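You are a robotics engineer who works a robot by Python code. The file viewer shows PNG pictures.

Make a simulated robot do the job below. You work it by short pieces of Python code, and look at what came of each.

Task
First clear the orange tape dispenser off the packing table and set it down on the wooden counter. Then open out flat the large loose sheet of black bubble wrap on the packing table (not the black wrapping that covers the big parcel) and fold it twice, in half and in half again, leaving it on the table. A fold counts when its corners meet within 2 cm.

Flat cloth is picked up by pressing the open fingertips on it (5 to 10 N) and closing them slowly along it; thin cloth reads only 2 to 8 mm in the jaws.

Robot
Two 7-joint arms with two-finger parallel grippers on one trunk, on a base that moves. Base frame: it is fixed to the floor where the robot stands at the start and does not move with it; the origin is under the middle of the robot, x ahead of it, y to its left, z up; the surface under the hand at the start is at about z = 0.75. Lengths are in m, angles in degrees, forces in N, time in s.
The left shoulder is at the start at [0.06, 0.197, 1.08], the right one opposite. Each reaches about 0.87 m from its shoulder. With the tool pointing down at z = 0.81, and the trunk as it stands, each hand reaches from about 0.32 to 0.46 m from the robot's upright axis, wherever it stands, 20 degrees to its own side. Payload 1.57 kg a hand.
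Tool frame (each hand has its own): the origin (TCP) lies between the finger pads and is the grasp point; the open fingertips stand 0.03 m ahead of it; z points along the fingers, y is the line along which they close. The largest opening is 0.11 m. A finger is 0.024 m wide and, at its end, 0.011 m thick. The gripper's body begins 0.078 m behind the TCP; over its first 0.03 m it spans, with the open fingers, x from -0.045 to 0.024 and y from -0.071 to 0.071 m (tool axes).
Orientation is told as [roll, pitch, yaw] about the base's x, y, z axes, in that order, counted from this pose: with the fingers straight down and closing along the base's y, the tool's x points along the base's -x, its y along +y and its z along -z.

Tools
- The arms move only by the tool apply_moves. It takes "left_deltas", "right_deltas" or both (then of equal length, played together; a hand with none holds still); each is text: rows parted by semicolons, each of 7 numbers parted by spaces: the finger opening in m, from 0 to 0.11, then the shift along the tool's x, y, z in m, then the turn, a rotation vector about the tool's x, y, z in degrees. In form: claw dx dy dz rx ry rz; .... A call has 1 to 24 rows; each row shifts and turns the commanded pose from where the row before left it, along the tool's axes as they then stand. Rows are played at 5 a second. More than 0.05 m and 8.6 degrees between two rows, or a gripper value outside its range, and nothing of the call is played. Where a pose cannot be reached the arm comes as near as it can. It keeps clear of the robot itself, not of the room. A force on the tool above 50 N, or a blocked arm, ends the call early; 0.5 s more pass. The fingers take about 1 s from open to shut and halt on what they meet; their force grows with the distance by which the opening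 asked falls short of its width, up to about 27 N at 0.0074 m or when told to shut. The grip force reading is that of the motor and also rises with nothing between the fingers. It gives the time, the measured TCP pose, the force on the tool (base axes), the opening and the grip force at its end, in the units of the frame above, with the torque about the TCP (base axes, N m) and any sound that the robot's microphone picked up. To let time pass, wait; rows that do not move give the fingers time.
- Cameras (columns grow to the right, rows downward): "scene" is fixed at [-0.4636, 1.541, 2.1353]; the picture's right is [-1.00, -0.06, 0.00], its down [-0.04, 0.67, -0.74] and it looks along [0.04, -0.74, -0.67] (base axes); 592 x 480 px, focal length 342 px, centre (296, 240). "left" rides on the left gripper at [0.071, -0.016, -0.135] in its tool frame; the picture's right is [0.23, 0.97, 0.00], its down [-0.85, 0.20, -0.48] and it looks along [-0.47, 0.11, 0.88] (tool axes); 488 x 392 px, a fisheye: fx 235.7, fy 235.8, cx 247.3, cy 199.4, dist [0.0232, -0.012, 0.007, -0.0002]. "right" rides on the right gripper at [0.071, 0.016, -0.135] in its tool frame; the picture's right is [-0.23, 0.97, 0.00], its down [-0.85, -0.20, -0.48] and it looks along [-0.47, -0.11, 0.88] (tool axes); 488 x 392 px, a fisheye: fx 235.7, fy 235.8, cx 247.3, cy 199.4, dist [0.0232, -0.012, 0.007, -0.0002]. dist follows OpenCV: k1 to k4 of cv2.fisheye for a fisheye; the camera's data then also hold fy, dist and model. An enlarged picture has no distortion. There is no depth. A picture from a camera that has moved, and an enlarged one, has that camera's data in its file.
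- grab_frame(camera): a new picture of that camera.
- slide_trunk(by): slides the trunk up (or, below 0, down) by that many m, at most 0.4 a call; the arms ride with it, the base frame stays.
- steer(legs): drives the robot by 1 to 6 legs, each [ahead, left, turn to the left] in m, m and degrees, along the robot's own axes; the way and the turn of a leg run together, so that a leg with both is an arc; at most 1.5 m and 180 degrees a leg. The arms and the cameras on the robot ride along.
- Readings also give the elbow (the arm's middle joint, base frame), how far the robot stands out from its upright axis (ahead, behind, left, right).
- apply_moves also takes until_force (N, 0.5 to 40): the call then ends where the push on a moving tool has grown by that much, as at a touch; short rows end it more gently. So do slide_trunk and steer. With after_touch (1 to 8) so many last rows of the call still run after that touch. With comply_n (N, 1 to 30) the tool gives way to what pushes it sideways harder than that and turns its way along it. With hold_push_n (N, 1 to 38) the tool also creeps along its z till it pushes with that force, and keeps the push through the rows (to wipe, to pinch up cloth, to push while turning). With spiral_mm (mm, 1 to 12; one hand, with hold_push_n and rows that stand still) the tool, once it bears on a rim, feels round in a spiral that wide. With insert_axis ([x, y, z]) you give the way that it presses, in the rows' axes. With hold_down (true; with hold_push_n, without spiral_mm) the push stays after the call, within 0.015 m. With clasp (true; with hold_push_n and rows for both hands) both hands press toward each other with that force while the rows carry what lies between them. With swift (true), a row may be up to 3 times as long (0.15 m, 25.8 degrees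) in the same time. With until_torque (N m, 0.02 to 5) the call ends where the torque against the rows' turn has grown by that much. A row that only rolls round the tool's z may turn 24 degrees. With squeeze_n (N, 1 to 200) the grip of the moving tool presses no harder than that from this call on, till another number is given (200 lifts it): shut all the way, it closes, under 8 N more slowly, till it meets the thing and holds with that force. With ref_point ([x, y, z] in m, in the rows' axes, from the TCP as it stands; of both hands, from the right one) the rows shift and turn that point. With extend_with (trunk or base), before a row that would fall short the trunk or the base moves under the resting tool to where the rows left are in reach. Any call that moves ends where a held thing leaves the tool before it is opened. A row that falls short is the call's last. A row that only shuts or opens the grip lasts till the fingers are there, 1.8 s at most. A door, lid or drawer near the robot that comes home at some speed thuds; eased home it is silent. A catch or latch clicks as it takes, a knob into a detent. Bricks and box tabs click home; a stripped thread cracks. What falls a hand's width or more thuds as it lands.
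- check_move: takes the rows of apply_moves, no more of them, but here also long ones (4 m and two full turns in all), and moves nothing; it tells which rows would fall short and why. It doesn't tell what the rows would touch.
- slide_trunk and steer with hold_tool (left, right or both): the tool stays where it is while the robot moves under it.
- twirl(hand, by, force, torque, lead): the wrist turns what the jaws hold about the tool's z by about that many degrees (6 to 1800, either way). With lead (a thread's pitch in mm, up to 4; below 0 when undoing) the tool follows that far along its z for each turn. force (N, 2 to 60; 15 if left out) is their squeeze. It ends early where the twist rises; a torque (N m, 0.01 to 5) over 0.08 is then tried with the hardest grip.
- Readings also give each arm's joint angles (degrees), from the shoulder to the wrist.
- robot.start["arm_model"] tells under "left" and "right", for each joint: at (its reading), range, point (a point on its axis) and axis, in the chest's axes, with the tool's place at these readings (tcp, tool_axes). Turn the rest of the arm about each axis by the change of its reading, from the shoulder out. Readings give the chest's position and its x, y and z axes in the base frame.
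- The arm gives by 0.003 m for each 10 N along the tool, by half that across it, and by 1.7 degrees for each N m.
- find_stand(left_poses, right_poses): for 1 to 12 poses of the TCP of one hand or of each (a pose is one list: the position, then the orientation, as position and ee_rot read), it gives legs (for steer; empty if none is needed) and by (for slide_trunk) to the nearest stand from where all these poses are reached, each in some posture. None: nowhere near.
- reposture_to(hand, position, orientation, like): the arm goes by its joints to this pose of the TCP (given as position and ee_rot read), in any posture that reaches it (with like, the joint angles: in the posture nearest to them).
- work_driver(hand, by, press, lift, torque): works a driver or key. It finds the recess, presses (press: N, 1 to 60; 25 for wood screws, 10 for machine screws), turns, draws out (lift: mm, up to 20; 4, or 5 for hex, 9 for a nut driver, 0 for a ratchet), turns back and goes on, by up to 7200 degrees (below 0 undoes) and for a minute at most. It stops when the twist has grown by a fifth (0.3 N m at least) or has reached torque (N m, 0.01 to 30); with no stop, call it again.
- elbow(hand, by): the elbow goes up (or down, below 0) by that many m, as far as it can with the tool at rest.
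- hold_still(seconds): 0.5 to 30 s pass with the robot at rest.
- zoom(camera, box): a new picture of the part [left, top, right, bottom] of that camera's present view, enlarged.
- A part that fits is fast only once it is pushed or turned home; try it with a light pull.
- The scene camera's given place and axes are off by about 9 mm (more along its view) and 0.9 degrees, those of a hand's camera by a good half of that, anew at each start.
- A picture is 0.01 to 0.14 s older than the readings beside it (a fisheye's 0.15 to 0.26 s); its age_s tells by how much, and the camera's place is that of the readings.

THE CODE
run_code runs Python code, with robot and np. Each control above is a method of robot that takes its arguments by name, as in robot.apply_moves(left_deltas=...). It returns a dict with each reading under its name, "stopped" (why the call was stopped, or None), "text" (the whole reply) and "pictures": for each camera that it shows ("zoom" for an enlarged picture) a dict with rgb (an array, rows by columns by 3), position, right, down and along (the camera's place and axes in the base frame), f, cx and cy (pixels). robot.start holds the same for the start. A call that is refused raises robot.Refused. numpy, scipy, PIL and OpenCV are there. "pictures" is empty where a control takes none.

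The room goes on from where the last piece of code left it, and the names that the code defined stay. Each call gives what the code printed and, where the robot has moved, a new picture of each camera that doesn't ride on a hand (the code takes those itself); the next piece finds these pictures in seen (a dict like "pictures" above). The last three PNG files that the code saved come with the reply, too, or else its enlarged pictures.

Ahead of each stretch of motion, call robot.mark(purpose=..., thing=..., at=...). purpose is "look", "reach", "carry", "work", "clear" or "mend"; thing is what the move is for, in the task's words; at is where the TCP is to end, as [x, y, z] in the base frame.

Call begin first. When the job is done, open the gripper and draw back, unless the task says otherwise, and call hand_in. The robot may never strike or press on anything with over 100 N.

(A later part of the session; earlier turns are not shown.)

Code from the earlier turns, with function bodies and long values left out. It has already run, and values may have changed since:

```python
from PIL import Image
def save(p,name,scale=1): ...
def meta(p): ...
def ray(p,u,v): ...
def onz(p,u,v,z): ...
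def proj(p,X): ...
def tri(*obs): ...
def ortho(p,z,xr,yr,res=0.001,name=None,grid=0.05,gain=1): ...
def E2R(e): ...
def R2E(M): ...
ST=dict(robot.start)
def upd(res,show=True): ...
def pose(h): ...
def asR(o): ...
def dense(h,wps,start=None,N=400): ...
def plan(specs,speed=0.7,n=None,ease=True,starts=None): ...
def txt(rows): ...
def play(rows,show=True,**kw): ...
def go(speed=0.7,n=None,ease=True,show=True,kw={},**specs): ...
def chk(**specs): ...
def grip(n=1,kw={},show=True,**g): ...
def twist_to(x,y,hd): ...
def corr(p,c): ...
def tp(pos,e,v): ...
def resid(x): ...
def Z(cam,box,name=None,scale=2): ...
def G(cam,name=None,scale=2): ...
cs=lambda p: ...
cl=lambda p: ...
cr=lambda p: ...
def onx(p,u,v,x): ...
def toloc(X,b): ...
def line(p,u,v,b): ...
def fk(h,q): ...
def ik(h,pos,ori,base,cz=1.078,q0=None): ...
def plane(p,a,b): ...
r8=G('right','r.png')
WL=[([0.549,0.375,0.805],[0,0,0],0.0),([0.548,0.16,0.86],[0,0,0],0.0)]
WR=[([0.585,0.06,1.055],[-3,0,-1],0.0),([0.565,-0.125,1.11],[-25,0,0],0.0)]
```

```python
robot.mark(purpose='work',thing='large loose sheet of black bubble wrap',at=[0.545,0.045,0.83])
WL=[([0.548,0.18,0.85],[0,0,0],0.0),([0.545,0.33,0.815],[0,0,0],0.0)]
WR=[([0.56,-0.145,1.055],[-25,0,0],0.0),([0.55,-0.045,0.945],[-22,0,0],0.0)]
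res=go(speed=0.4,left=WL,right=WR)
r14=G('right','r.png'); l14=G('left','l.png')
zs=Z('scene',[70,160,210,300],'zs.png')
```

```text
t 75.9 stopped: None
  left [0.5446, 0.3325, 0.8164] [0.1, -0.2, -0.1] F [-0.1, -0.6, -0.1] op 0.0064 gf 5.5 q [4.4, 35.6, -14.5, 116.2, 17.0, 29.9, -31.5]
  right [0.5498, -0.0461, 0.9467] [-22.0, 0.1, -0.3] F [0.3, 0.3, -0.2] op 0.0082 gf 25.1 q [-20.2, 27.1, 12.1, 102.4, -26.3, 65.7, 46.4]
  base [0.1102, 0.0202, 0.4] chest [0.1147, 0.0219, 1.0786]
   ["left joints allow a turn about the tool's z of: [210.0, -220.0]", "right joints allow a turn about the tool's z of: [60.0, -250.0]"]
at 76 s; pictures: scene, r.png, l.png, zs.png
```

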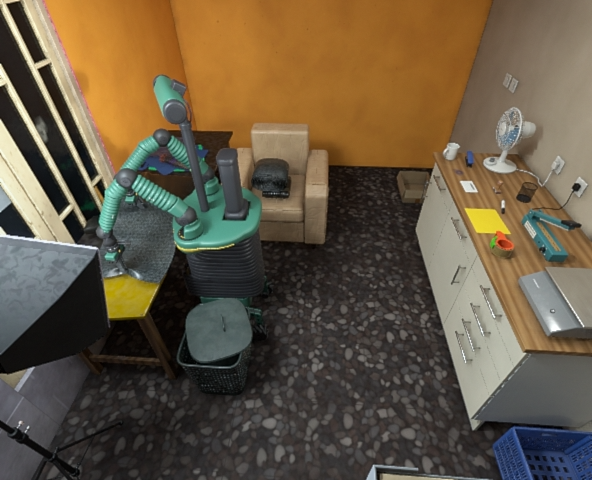

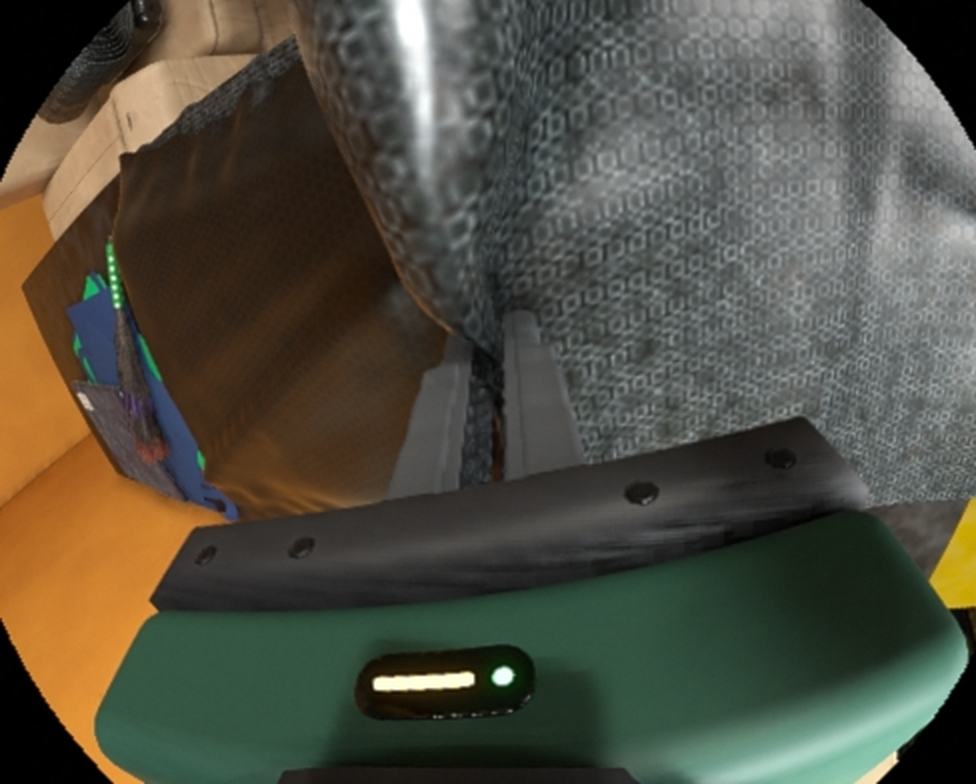

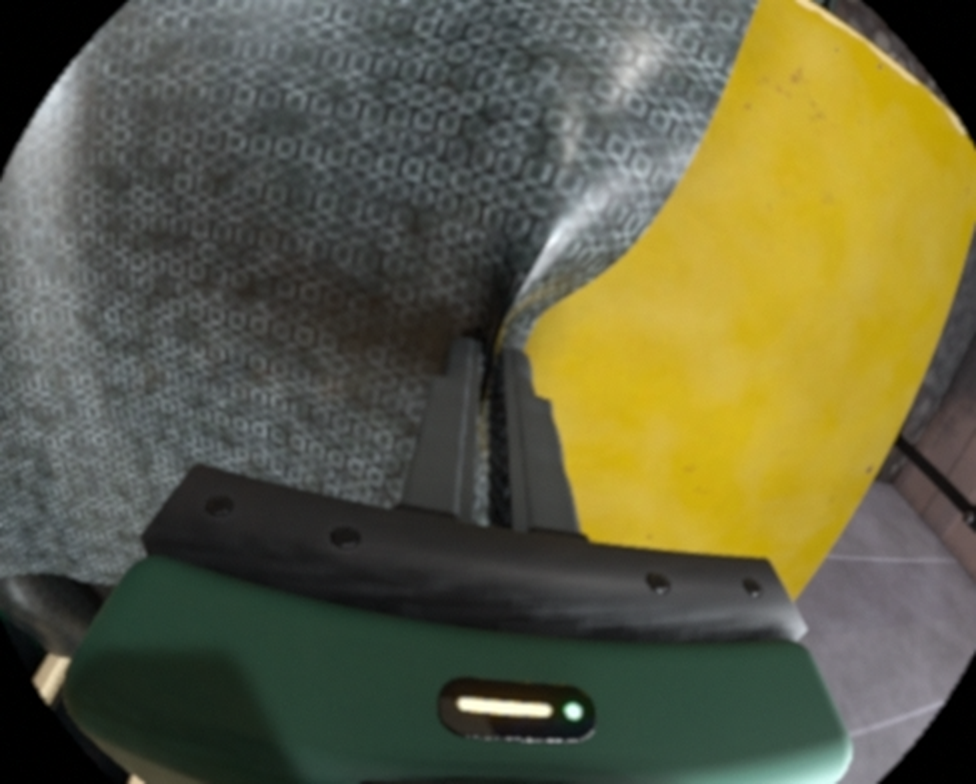

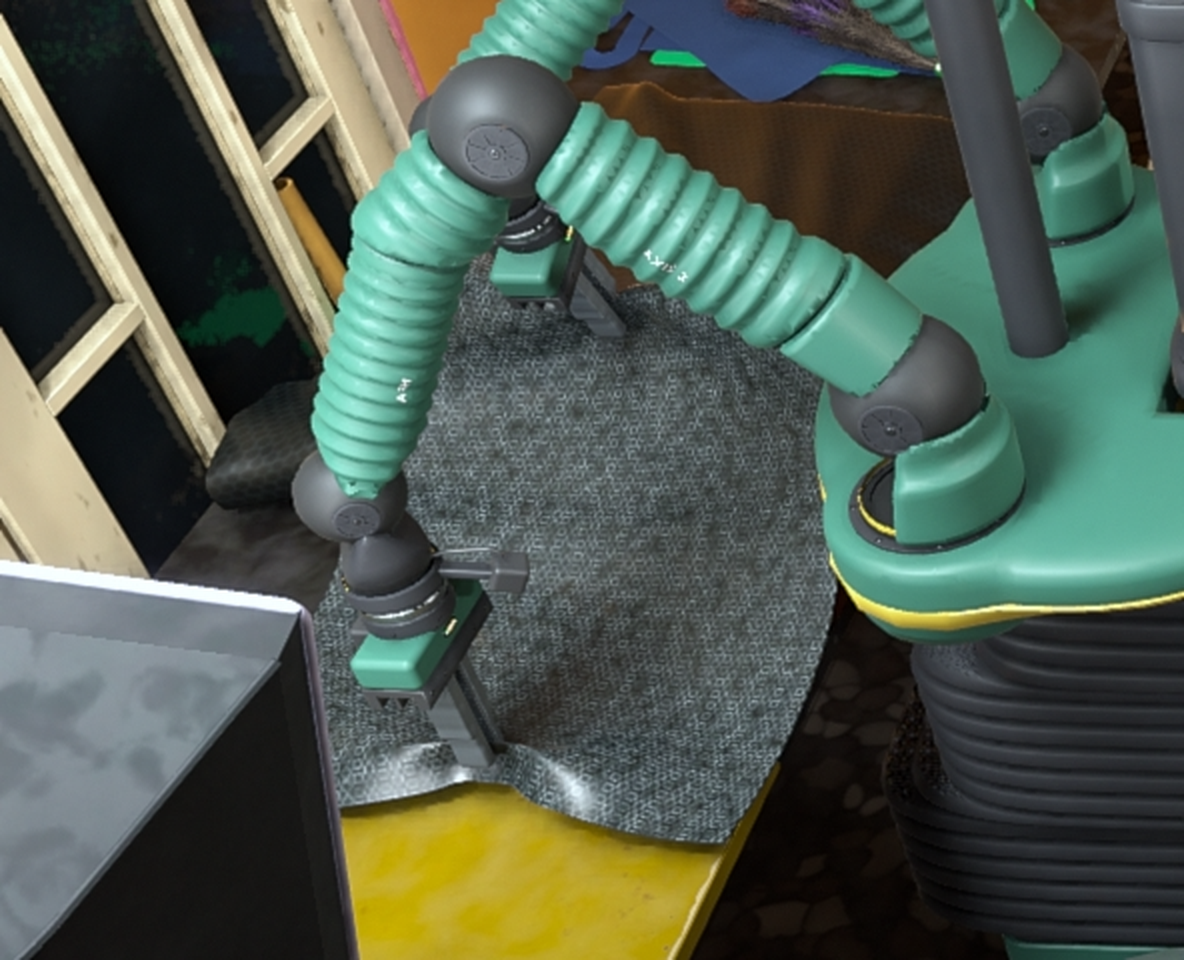

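```python
print([onz(r14,u/2,v/2,0.80).round(3) for u,v in [(300,40),(350,180),(400,275)]])
WL=[([0.543,0.475,0.80],[0,0,0],0.0)]
WR=[([0.548,0.07,0.865],[-5,0,0],0.0)]
res=go(speed=0.4,left=WL,right=WR)
r15=G('right','r.png'); l15=G('left','l.png')
zs=Z('scene',[70,180,210,320],'zs.png')
```

```text
[array([ 0.361, -0.201,  0.8  ]), array([ 0.471, -0.193,  0.8  ]), array([ 0.545, -0.176,  0.8  ])]
t 79.2 stopped: None
  left [0.544, 0.475, 0.8002] [0.1, -0.2, -0.1] F [-0.5, 0.2, -0.2] op 0.0064 gf 4.9 q [24.1, 44.8, -13.0, 100.7, 15.8, 35.9, -46.6]
  right [0.5502, 0.0721, 0.8638] [-5.1, -0.1, -0.1] F [0.5, 0.9, -0.1] op 0.0081 gf 25.2 q [-21.0, 38.8, 18.7, 98.3, -21.0, 49.3, 51.0]
  base [0.1102, 0.0203, 0.4] chest [0.1138, 0.0239, 1.0771]
   ["left joints allow a turn about the tool's z of: [180.0, -250.0]", "right joints allow a turn about the tool's z of: [30.0, -250.0]"]
at 80 s; pictures: scene, r.png, l.png, zs.png
```

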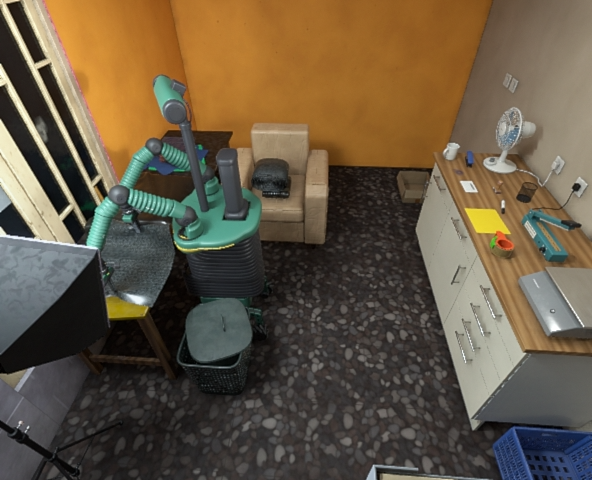

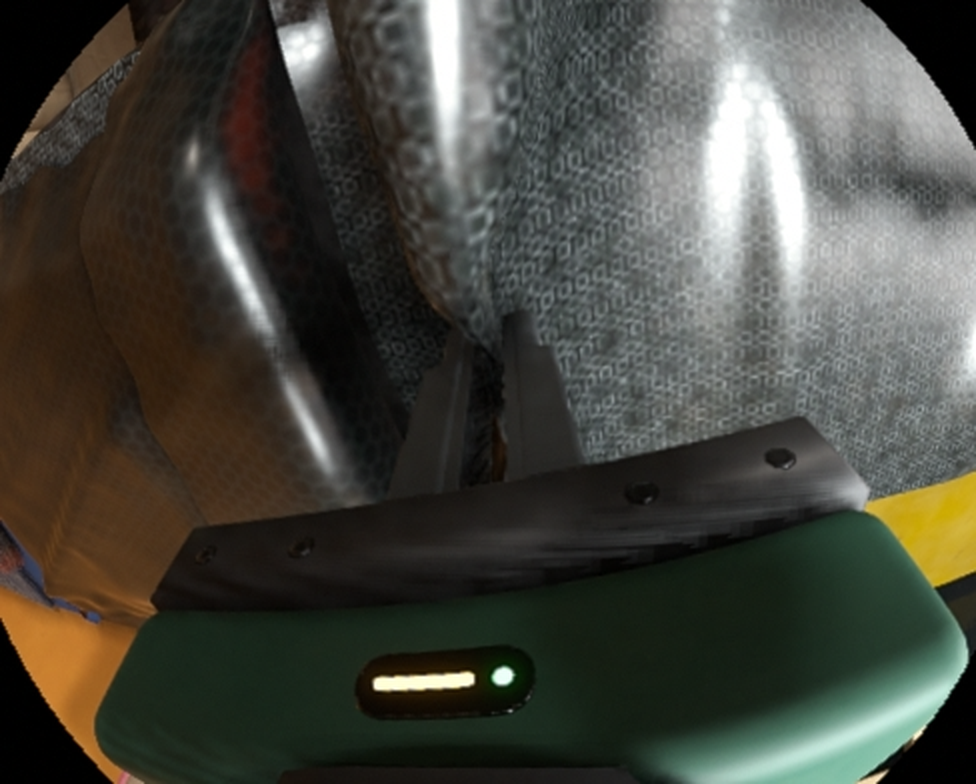

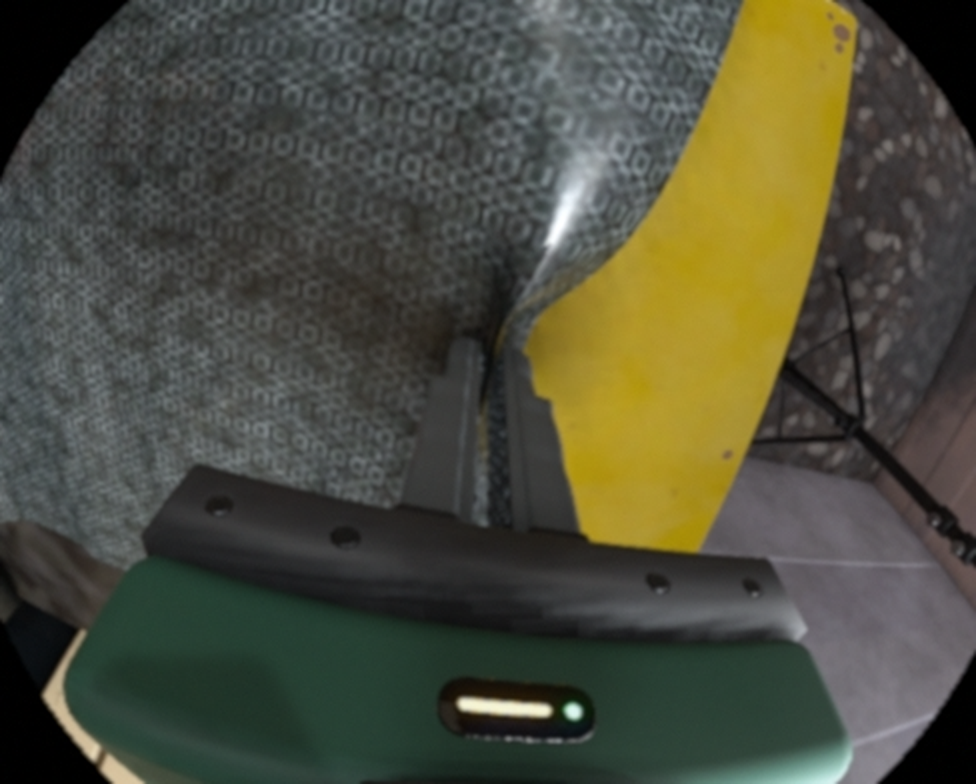

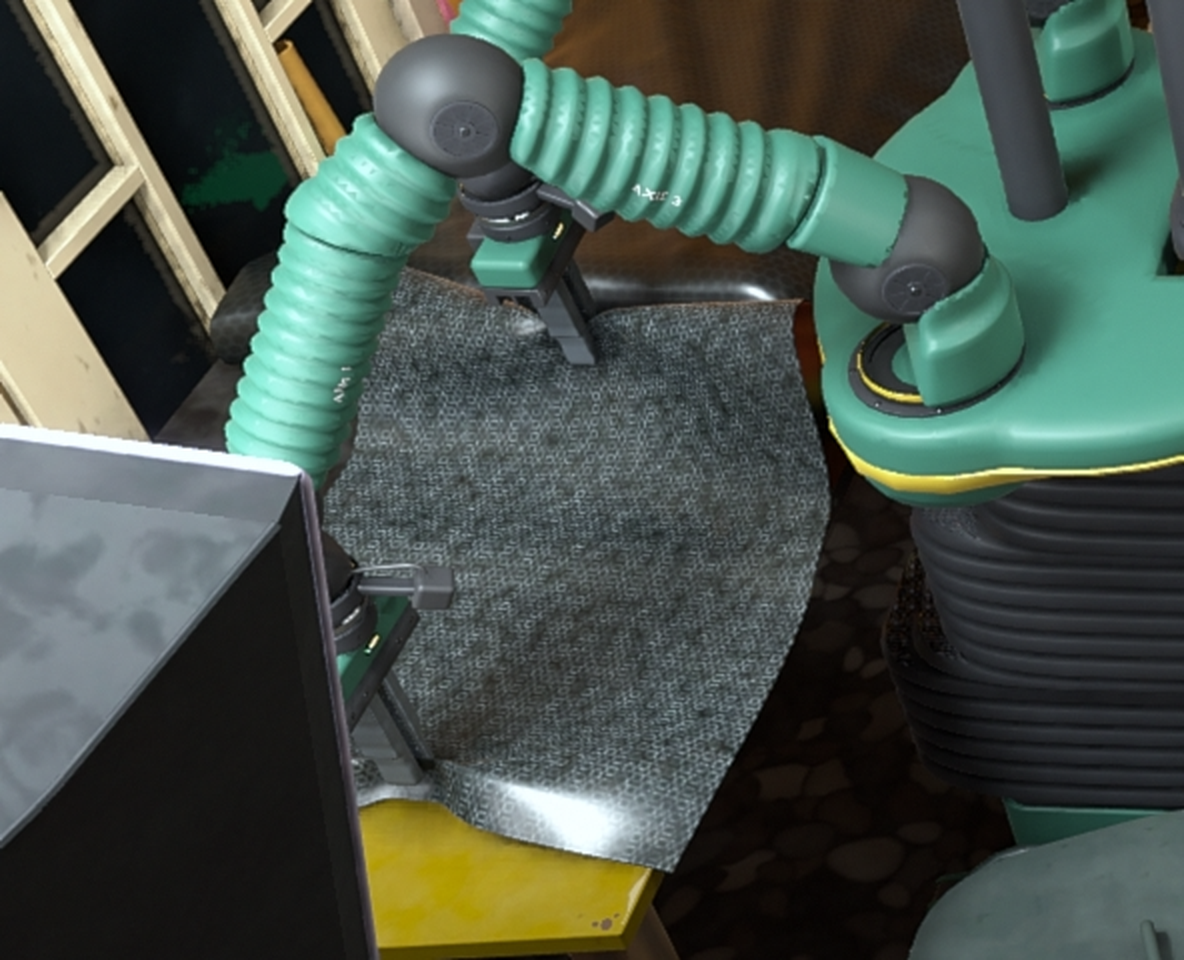

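```python
print([onz(r15,u/2,v/2,0.752).round(3) for u,v in [(272,5),(305,130),(340,255),(408,415)]], onz(zs,677/2,871/2,0.75))
WL=[([0.543,0.535,0.797],[5,0,0],0.0)]
WR=[([0.548,0.12,0.805],[0,0,0],0.0)]
res=go(speed=0.4,left=WL,right=WR)
if not res['stopped']:
    robot.mark(purpose='clear',thing='large loose sheet of black bubble wrap',at=[0.55,0.0,1.0])
    grip(right=0.06,show=False)
    WL=[([0.543,0.56,0.795],[8,0,0],0.0),([0.543,0.60,0.79],[14,0,0],0.0)]
    WR=[([0.548,0.12,0.89],[0,0,0],0.08),([0.55,0.0,1.03],[0,0,0],0.08)]
    res=go(speed=0.6,left=WL,right=WR)
r16=G('right','r.png'); l16=G('left','l.png')
zs=Z('scene',[70,190,210,330],'zs.png')
```

```text
[array([ 0.362, -0.014,  0.752]), array([ 0.44 , -0.014,  0.752]), array([ 0.512, -0.017,  0.752]), array([ 0.619, -0.011,  0.752])] [0.32254383 0.54212715 0.75      ]
t 81.6 stopped: None
  left [0.5421, 0.5354, 0.796] [4.7, 0.3, -0.2] F [-0.3, 0.6, 0.1] op 0.0064 gf 5.4 q [26.8, 48.8, -15.5, 94.1, 13.0, 36.0, -47.8]
  right [0.546, 0.1194, 0.8045] [0.0, 0.0, 0.3] F [-0.4, 0.1, 0.7] op 0.0081 gf 25.4 q [-24.3, 48.1, 18.4, 94.4, -21.0, 40.8, 53.1]
  base [0.1102, 0.0203, 0.4] chest [0.115, 0.0239, 1.0778]
   ["left joints allow a turn about the tool's z of: [170.0, -250.0]", "right joints allow a turn about the tool's z of: [20.0, -250.0]"]
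t 85.2 stopped: None
  left [0.5428, 0.5982, 0.79] [14.1, -0.3, 0.4] F [0.3, 0.5, -1.0] op 0.0064 gf 5.2 q [26.3, 53.1, -20.1, 89.5, 10.0, 30.3, -45.7]
  right [0.5478, -0.0027, 1.029] [0.2, -0.3, -0.2] F [0.4, -0.6, 0.5] op 0.0801 gf 0.0 q [-5.2, 15.3, 22.4, 100.4, -6.2, 65.0, 30.0]
  base [0.1102, 0.0203, 0.4] chest [0.1133, 0.022, 1.0778]
   ["left joints allow a turn about the tool's z of: [170.0, -250.0]", "right joints allow a turn about the tool's z of: [150.0, -250.0]"]
at 85 s; pictures: scene, r.png, l.png, zs.png
```

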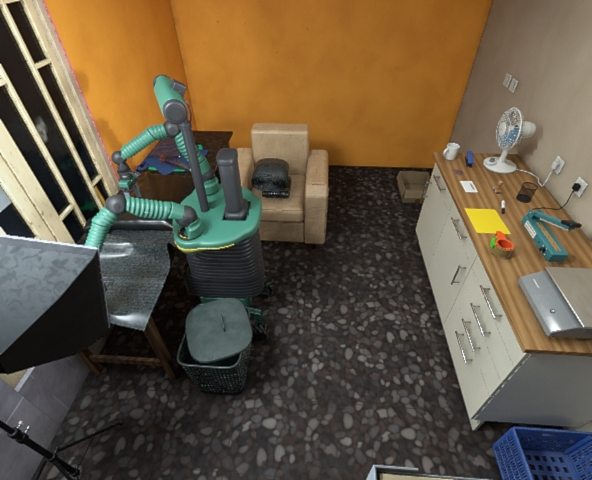

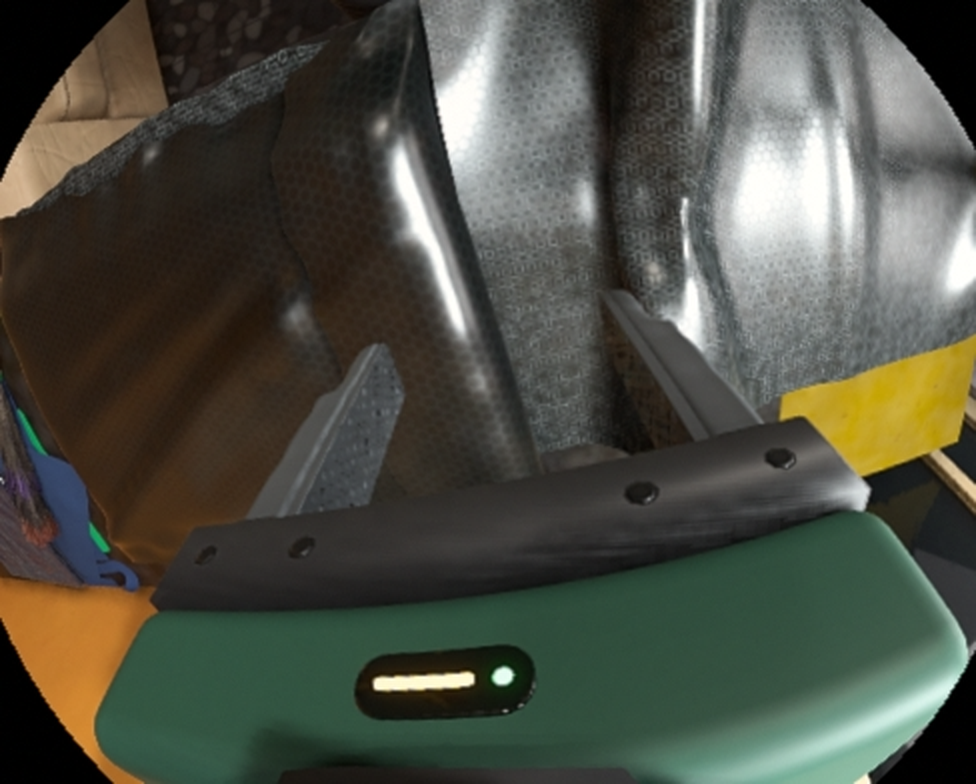

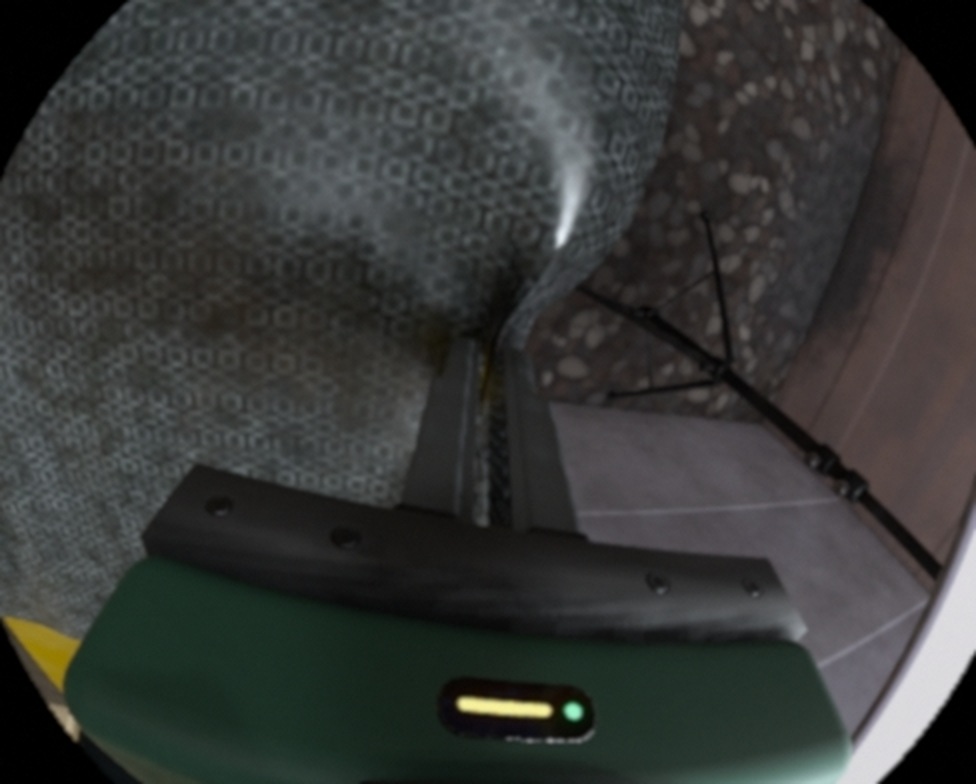

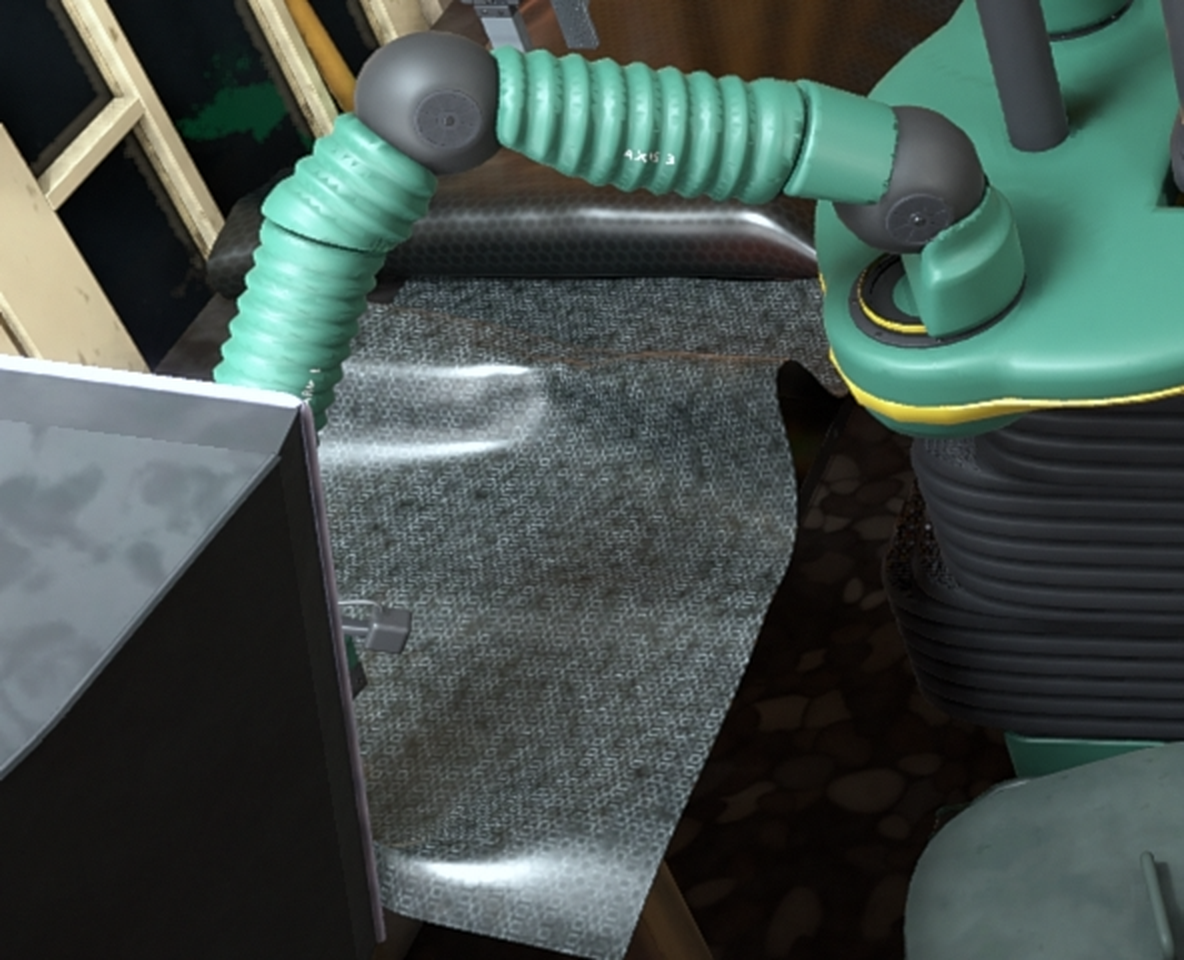

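```python
zs3=Z('scene',[140,215,190,275],'zs.png')
zr16=Z('right',[170,0,400,120],'zr.png')
zr17=Z('right',[220,140,420,260],'zr2.png')
pts=[(845,398),(828,393),(812,380),(797,362),(782,365),(778,385),(785,430),(797,500),(792,555),(770,605),(720,728),(660,870),(622,960)]
for x in (0.325,0.335):
    Q=np.array([onx(zs,u/2,v/2,x) for u,v in pts]); print(x,Q[:,1:].round(3).tolist(), np.linalg.norm(np.diff(Q,axis=0),axis=1).sum()-(Q[-1,1]-Q[0,1]))
```

```text
0.325 [[0.129, 0.764], [0.153, 0.793], [0.17, 0.824], [0.183, 0.856], [0.206, 0.873], [0.221, 0.866], [0.234, 0.828], [0.253, 0.767], [0.288, 0.739], [0.341, 0.739], [0.46, 0.732], [0.586, 0.729], [0.66, 0.727]] 0.14304785301349765
0.335 [[0.111, 0.747], [0.135, 0.776], [0.153, 0.807], [0.166, 0.839], [0.189, 0.857], [0.205, 0.85], [0.218, 0.812], [0.237, 0.75], [0.272, 0.721], [0.326, 0.721], [0.446, 0.715], [0.574, 0.711], [0.648, 0.709]] 0.14486474921035908
at 85 s; pictures: zs.png, zr.png, zr2.png
```

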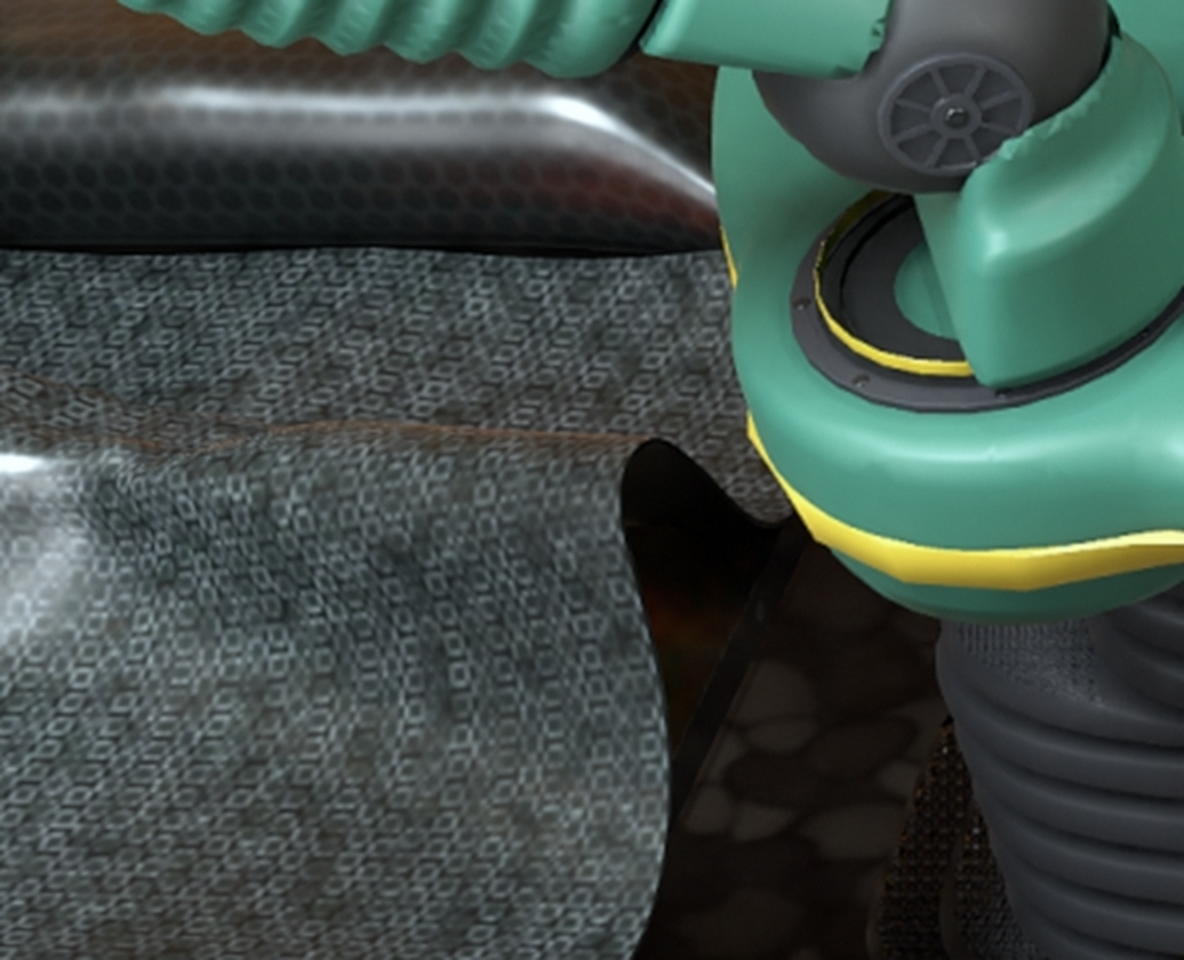

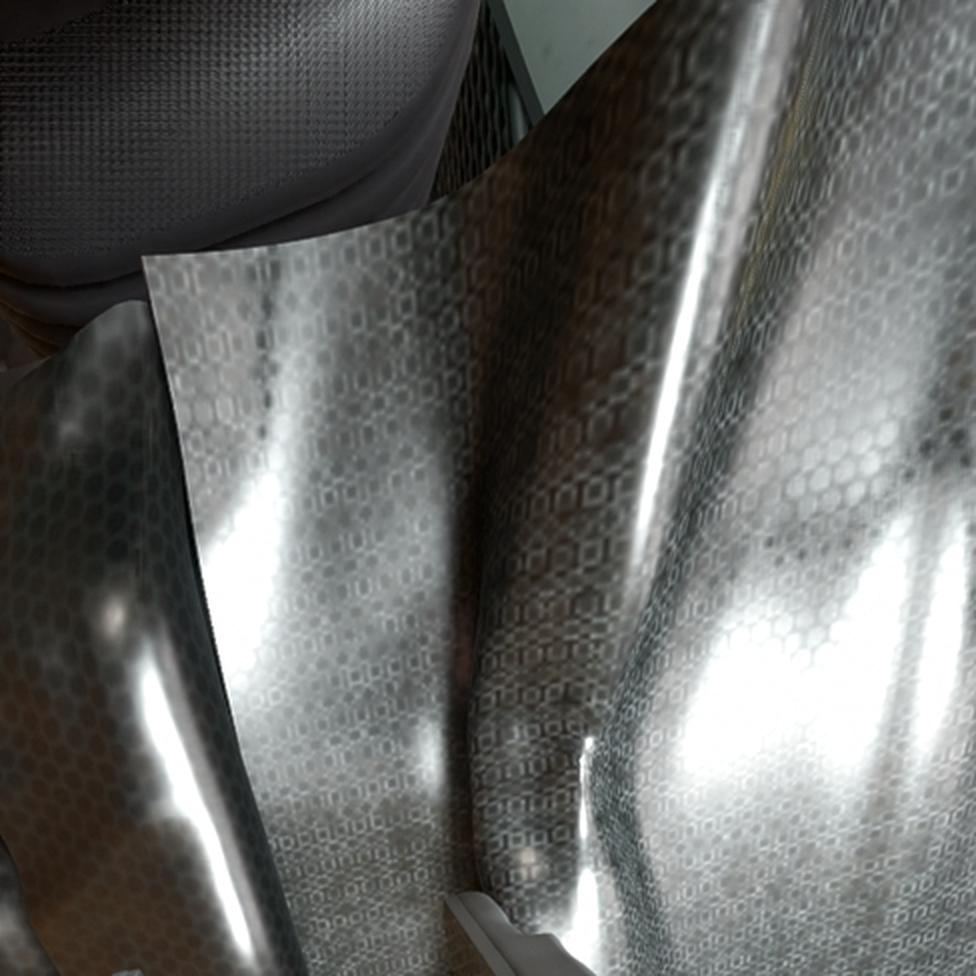

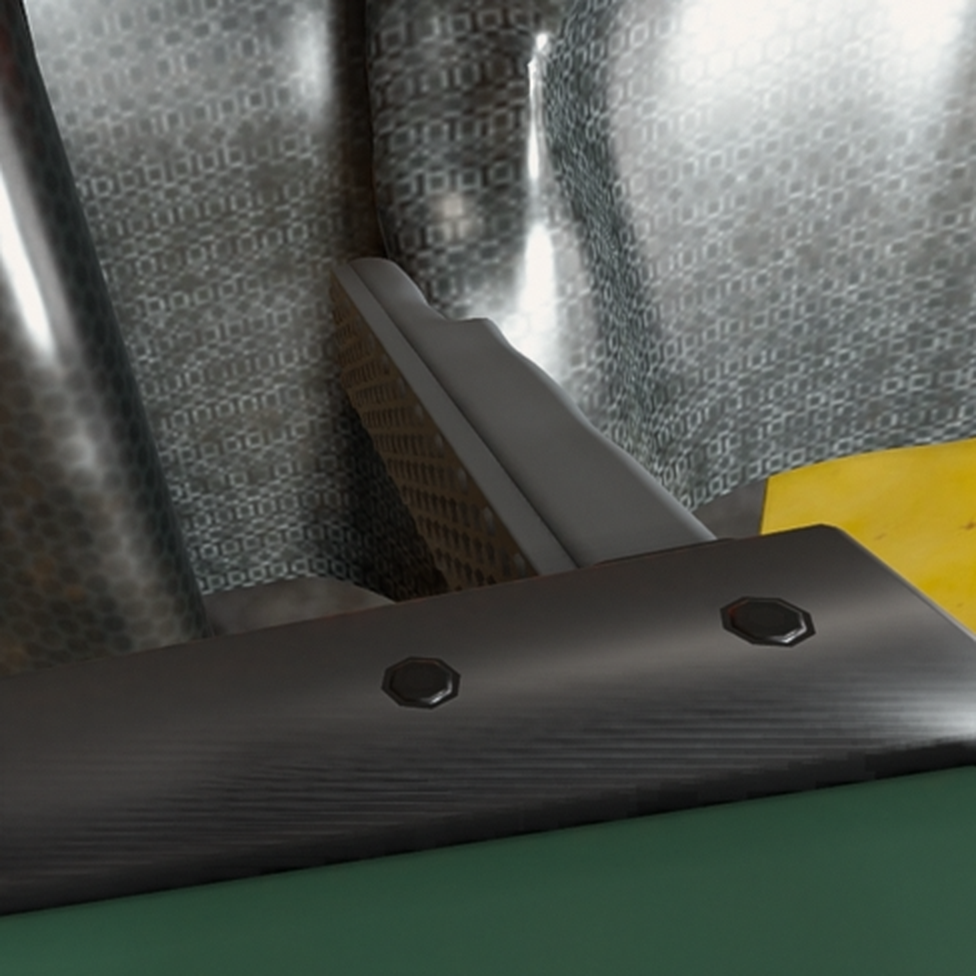

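```python
c1=onz(zr16,143/2,256/2,0.752); c2=onz(zr17,200/2,598/2,0.752); print(c1,c2,np.linalg.norm(c1-c2))
print('edge',[onz(r16,u/2,v/2,0.752).round(3) for u,v in [(440,130),(475,265),(520,400)]])
print('ridge foot',[onz(r16,u/2,v/2,0.752).round(3) for u,v in [(600,30),(605,150),(608,260)]])
print('parcel shoulder',tri((r16,288/2,90/2),(r8,425/2,62/2)),tri((r16,272/2,185/2),(r8,421/2,140/2)))
print([onz(r16,u/2,v/2,0.78).round(3) for u,v in [(440,130),(475,265),(520,400)]])
```

```text
[ 0.31088672 -0.01077231  0.752     ] [ 0.78340231 -0.01117957  0.752     ] 0.4725157684429405
edge [array([ 0.448, -0.024,  0.752]), array([ 0.57 , -0.025,  0.752]), array([ 0.712, -0.016,  0.752])]
ridge foot [array([0.39 , 0.125, 0.752]), array([0.495, 0.106, 0.752]), array([0.591, 0.091, 0.752])]
parcel shoulder (array([ 0.3789, -0.1186,  0.81  ]), [0.0054, 0.0054]) (array([ 0.4462, -0.1285,  0.864 ]), [0.0089, 0.0089])
[array([ 0.45 , -0.021,  0.78 ]), array([ 0.564, -0.022,  0.78 ]), array([ 0.697, -0.014,  0.78 ])]
at 85 s; pictures: none, as the robot has not moved
```

```python
ims=[ortho(p,0.81,(0.33,0.83),(-0.3,0.05),res=0.001,gain=1.8) for p in (r8,r16,r15)]
W_=Image.new('RGB',(sum(i.width for i in ims),ims[0].height));x=0
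for i in ims: W_.paste(i,(x,0));x+=i.width
W_.save('o1.png')
```

```text
at 85 s; pictures: o1.png
```

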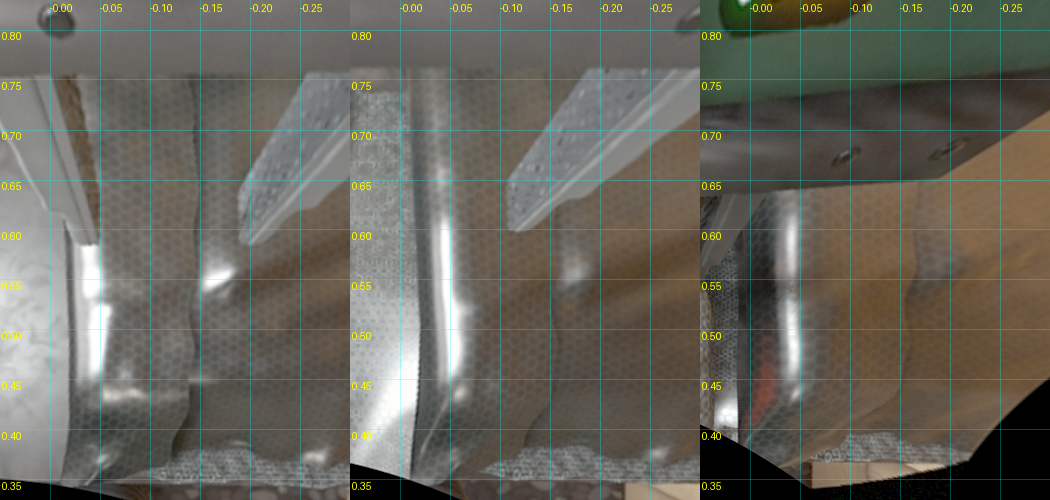

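```python
robot.mark(purpose='reach',thing='large loose sheet of black bubble wrap',at=[0.547,0.046,0.782])
res=go(right=[([0.547,0.044,0.88],[0,0,0],0.058),([0.547,0.046,0.797],[0,0,0],0.056)])
if not res['stopped']:
    res=go(n=5,ease=False,kw=dict(until_force=4),right=[([0.547,0.046,0.775],[0,0,0],0.056)])
r17=G('right','r.png')
if 0.778<ST['right_position'][2]<0.79:
    res=play({'right':np.array([[g,0,0,0,0,0,0] for g in np.linspace(0.056,0,9)])},hold_push_n=7)
r18=G('right','r2.png')
```

```text
t 87.4 stopped: None
  left [0.5429, 0.5983, 0.7899] [14.1, -0.3, 0.4] F [1.2, -0.1, 0.0] op 0.0064 gf 5.5 q [26.3, 53.0, -20.1, 89.7, 10.0, 30.3, -45.7]
  right [0.5466, 0.0478, 0.7981] [-0.1, 0.0, 0.3] F [-0.4, -0.2, -0.7] op 0.0563 gf 0.1 q [-17.9, 43.6, 16.0, 105.2, -20.0, 33.8, 46.5]
  base [0.1102, 0.0203, 0.4] chest [0.1145, 0.0237, 1.078]
   ["right joints allow a turn about the tool's z of: [60.0, -250.0]"]
t 88.9 stopped: stopped in row 5 (right hand): the force on the tool changed by as much as was asked; the commanded pose now lies on the row's line, as far along as the tool got
  left [0.5429, 0.5984, 0.7898] [14.1, -0.3, 0.4] F [-0.4, 0.8, 0.1] op 0.0064 gf 4.5 q [26.3, 53.0, -20.2, 89.6, 10.0, 30.3, -45.6]
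  right [0.5493, 0.0473, 0.7832] [-0.2, 0.1, 0.2] F [-0.4, 0.9, 1.5] op 0.0563 gf 0.1 q [-18.2, 45.6, 15.1, 104.4, -20.4, 32.5, 46.6]
  base [0.1102, 0.0203, 0.4] chest [0.1144, 0.0237, 1.0779]
   ["right joints allow a turn about the tool's z of: [50.0, -250.0]", "stopped in row 5 (right hand): the force on the tool changed by as much as was asked; the commanded pose now lies on the row's line, as far along as the tool got"]
t 92.5 stopped: None
  left [0.5427, 0.5983, 0.79] [14.1, -0.3, 0.4] F [0.7, 0.8, -0.5] op 0.0064 gf 4.9 q [26.3, 53.1, -20.2, 89.6, 10.0, 30.3, -45.6]
  right [0.5493, 0.0477, 0.7829] [-0.1, -0.1, -0.4] F [0.2, 0.0, 5.5] op 0.0 gf 16.2 q [-18.5, 45.7, 14.9, 104.3, -20.2, 32.4, 47.0]
  base [0.1102, 0.0203, 0.4] chest [0.114, 0.0237, 1.0781]
   ["right joints allow a turn about the tool's z of: [50.0, -250.0]"]
at 93 s; pictures: scene, r.png, r2.png
```

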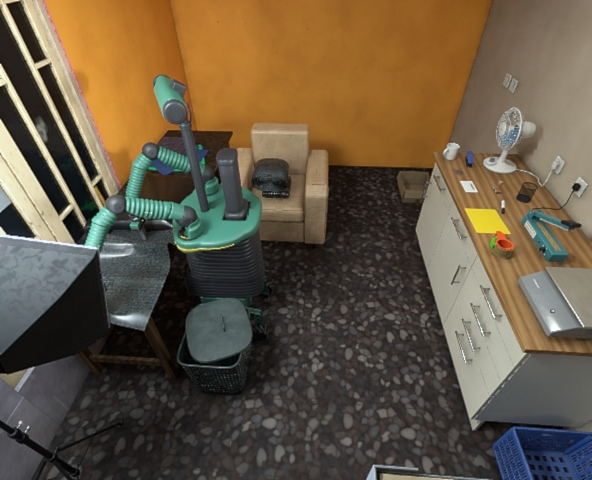

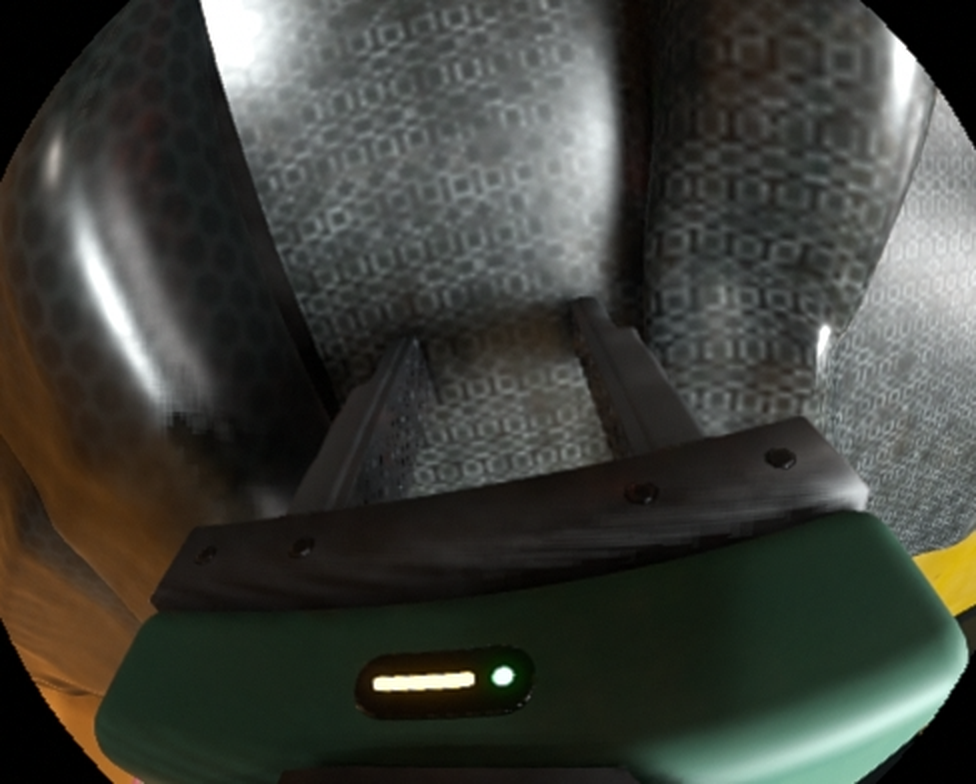

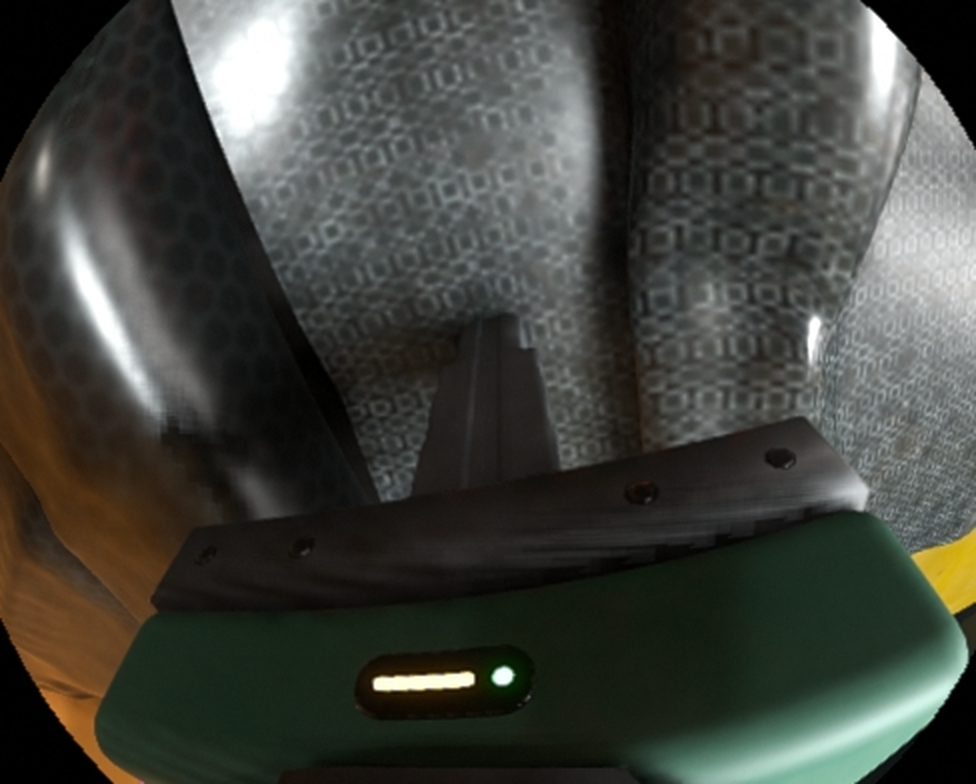

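```python
for z in (0.78,0.80,0.82): print(z,[onz(r18,u/2,v/2,z).round(3) for u,v in [(632,280),(760,280),(850,280)]], onz(r16,688/2,240/2,z).round(3))
robot.mark(purpose='mend',thing='large loose sheet of black bubble wrap',at=[0.548,0.138,0.803])
res=go(speed=0.5,right=[([0.549,0.056,0.86],[0,0,0],0.03),([0.548,0.134,0.885],[0,0,-3],0.09)])
r19=G('right','r.png')
```

```text
0.78 [array([0.529, 0.097, 0.78 ]), array([0.537, 0.141, 0.78 ]), array([0.542, 0.18 , 0.78 ])] [0.579 0.159 0.78 ]
0.8 [array([0.523, 0.092, 0.8  ]), array([0.529, 0.13 , 0.8  ]), array([0.534, 0.163, 0.8  ])] [0.574 0.151 0.8  ]
0.82 [array([0.516, 0.088, 0.82 ]), array([0.522, 0.119, 0.82 ]), array([0.526, 0.147, 0.82 ])] [0.569 0.144 0.82 ]
t 94.7 stopped: None
  left [0.543, 0.5983, 0.7899] [14.1, -0.3, 0.4] F [1.1, 0.3, 0.5] op 0.0064 gf 5.7 q [26.2, 53.0, -20.2, 89.7, 10.0, 30.3, -45.6]
  right [0.5467, 0.132, 0.8826] [-0.1, 0.3, -2.5] F [-0.4, -0.1, -0.4] op 0.0898 gf 0.1 q [-26.0, 40.1, 18.4, 91.2, -15.0, 51.3, 52.8]
  base [0.1102, 0.0203, 0.4] chest [0.1145, 0.024, 1.078]
   ["right joints allow a turn about the tool's z of: [10.0, -250.0]"]
at 95 s; pictures: scene, r.png
```

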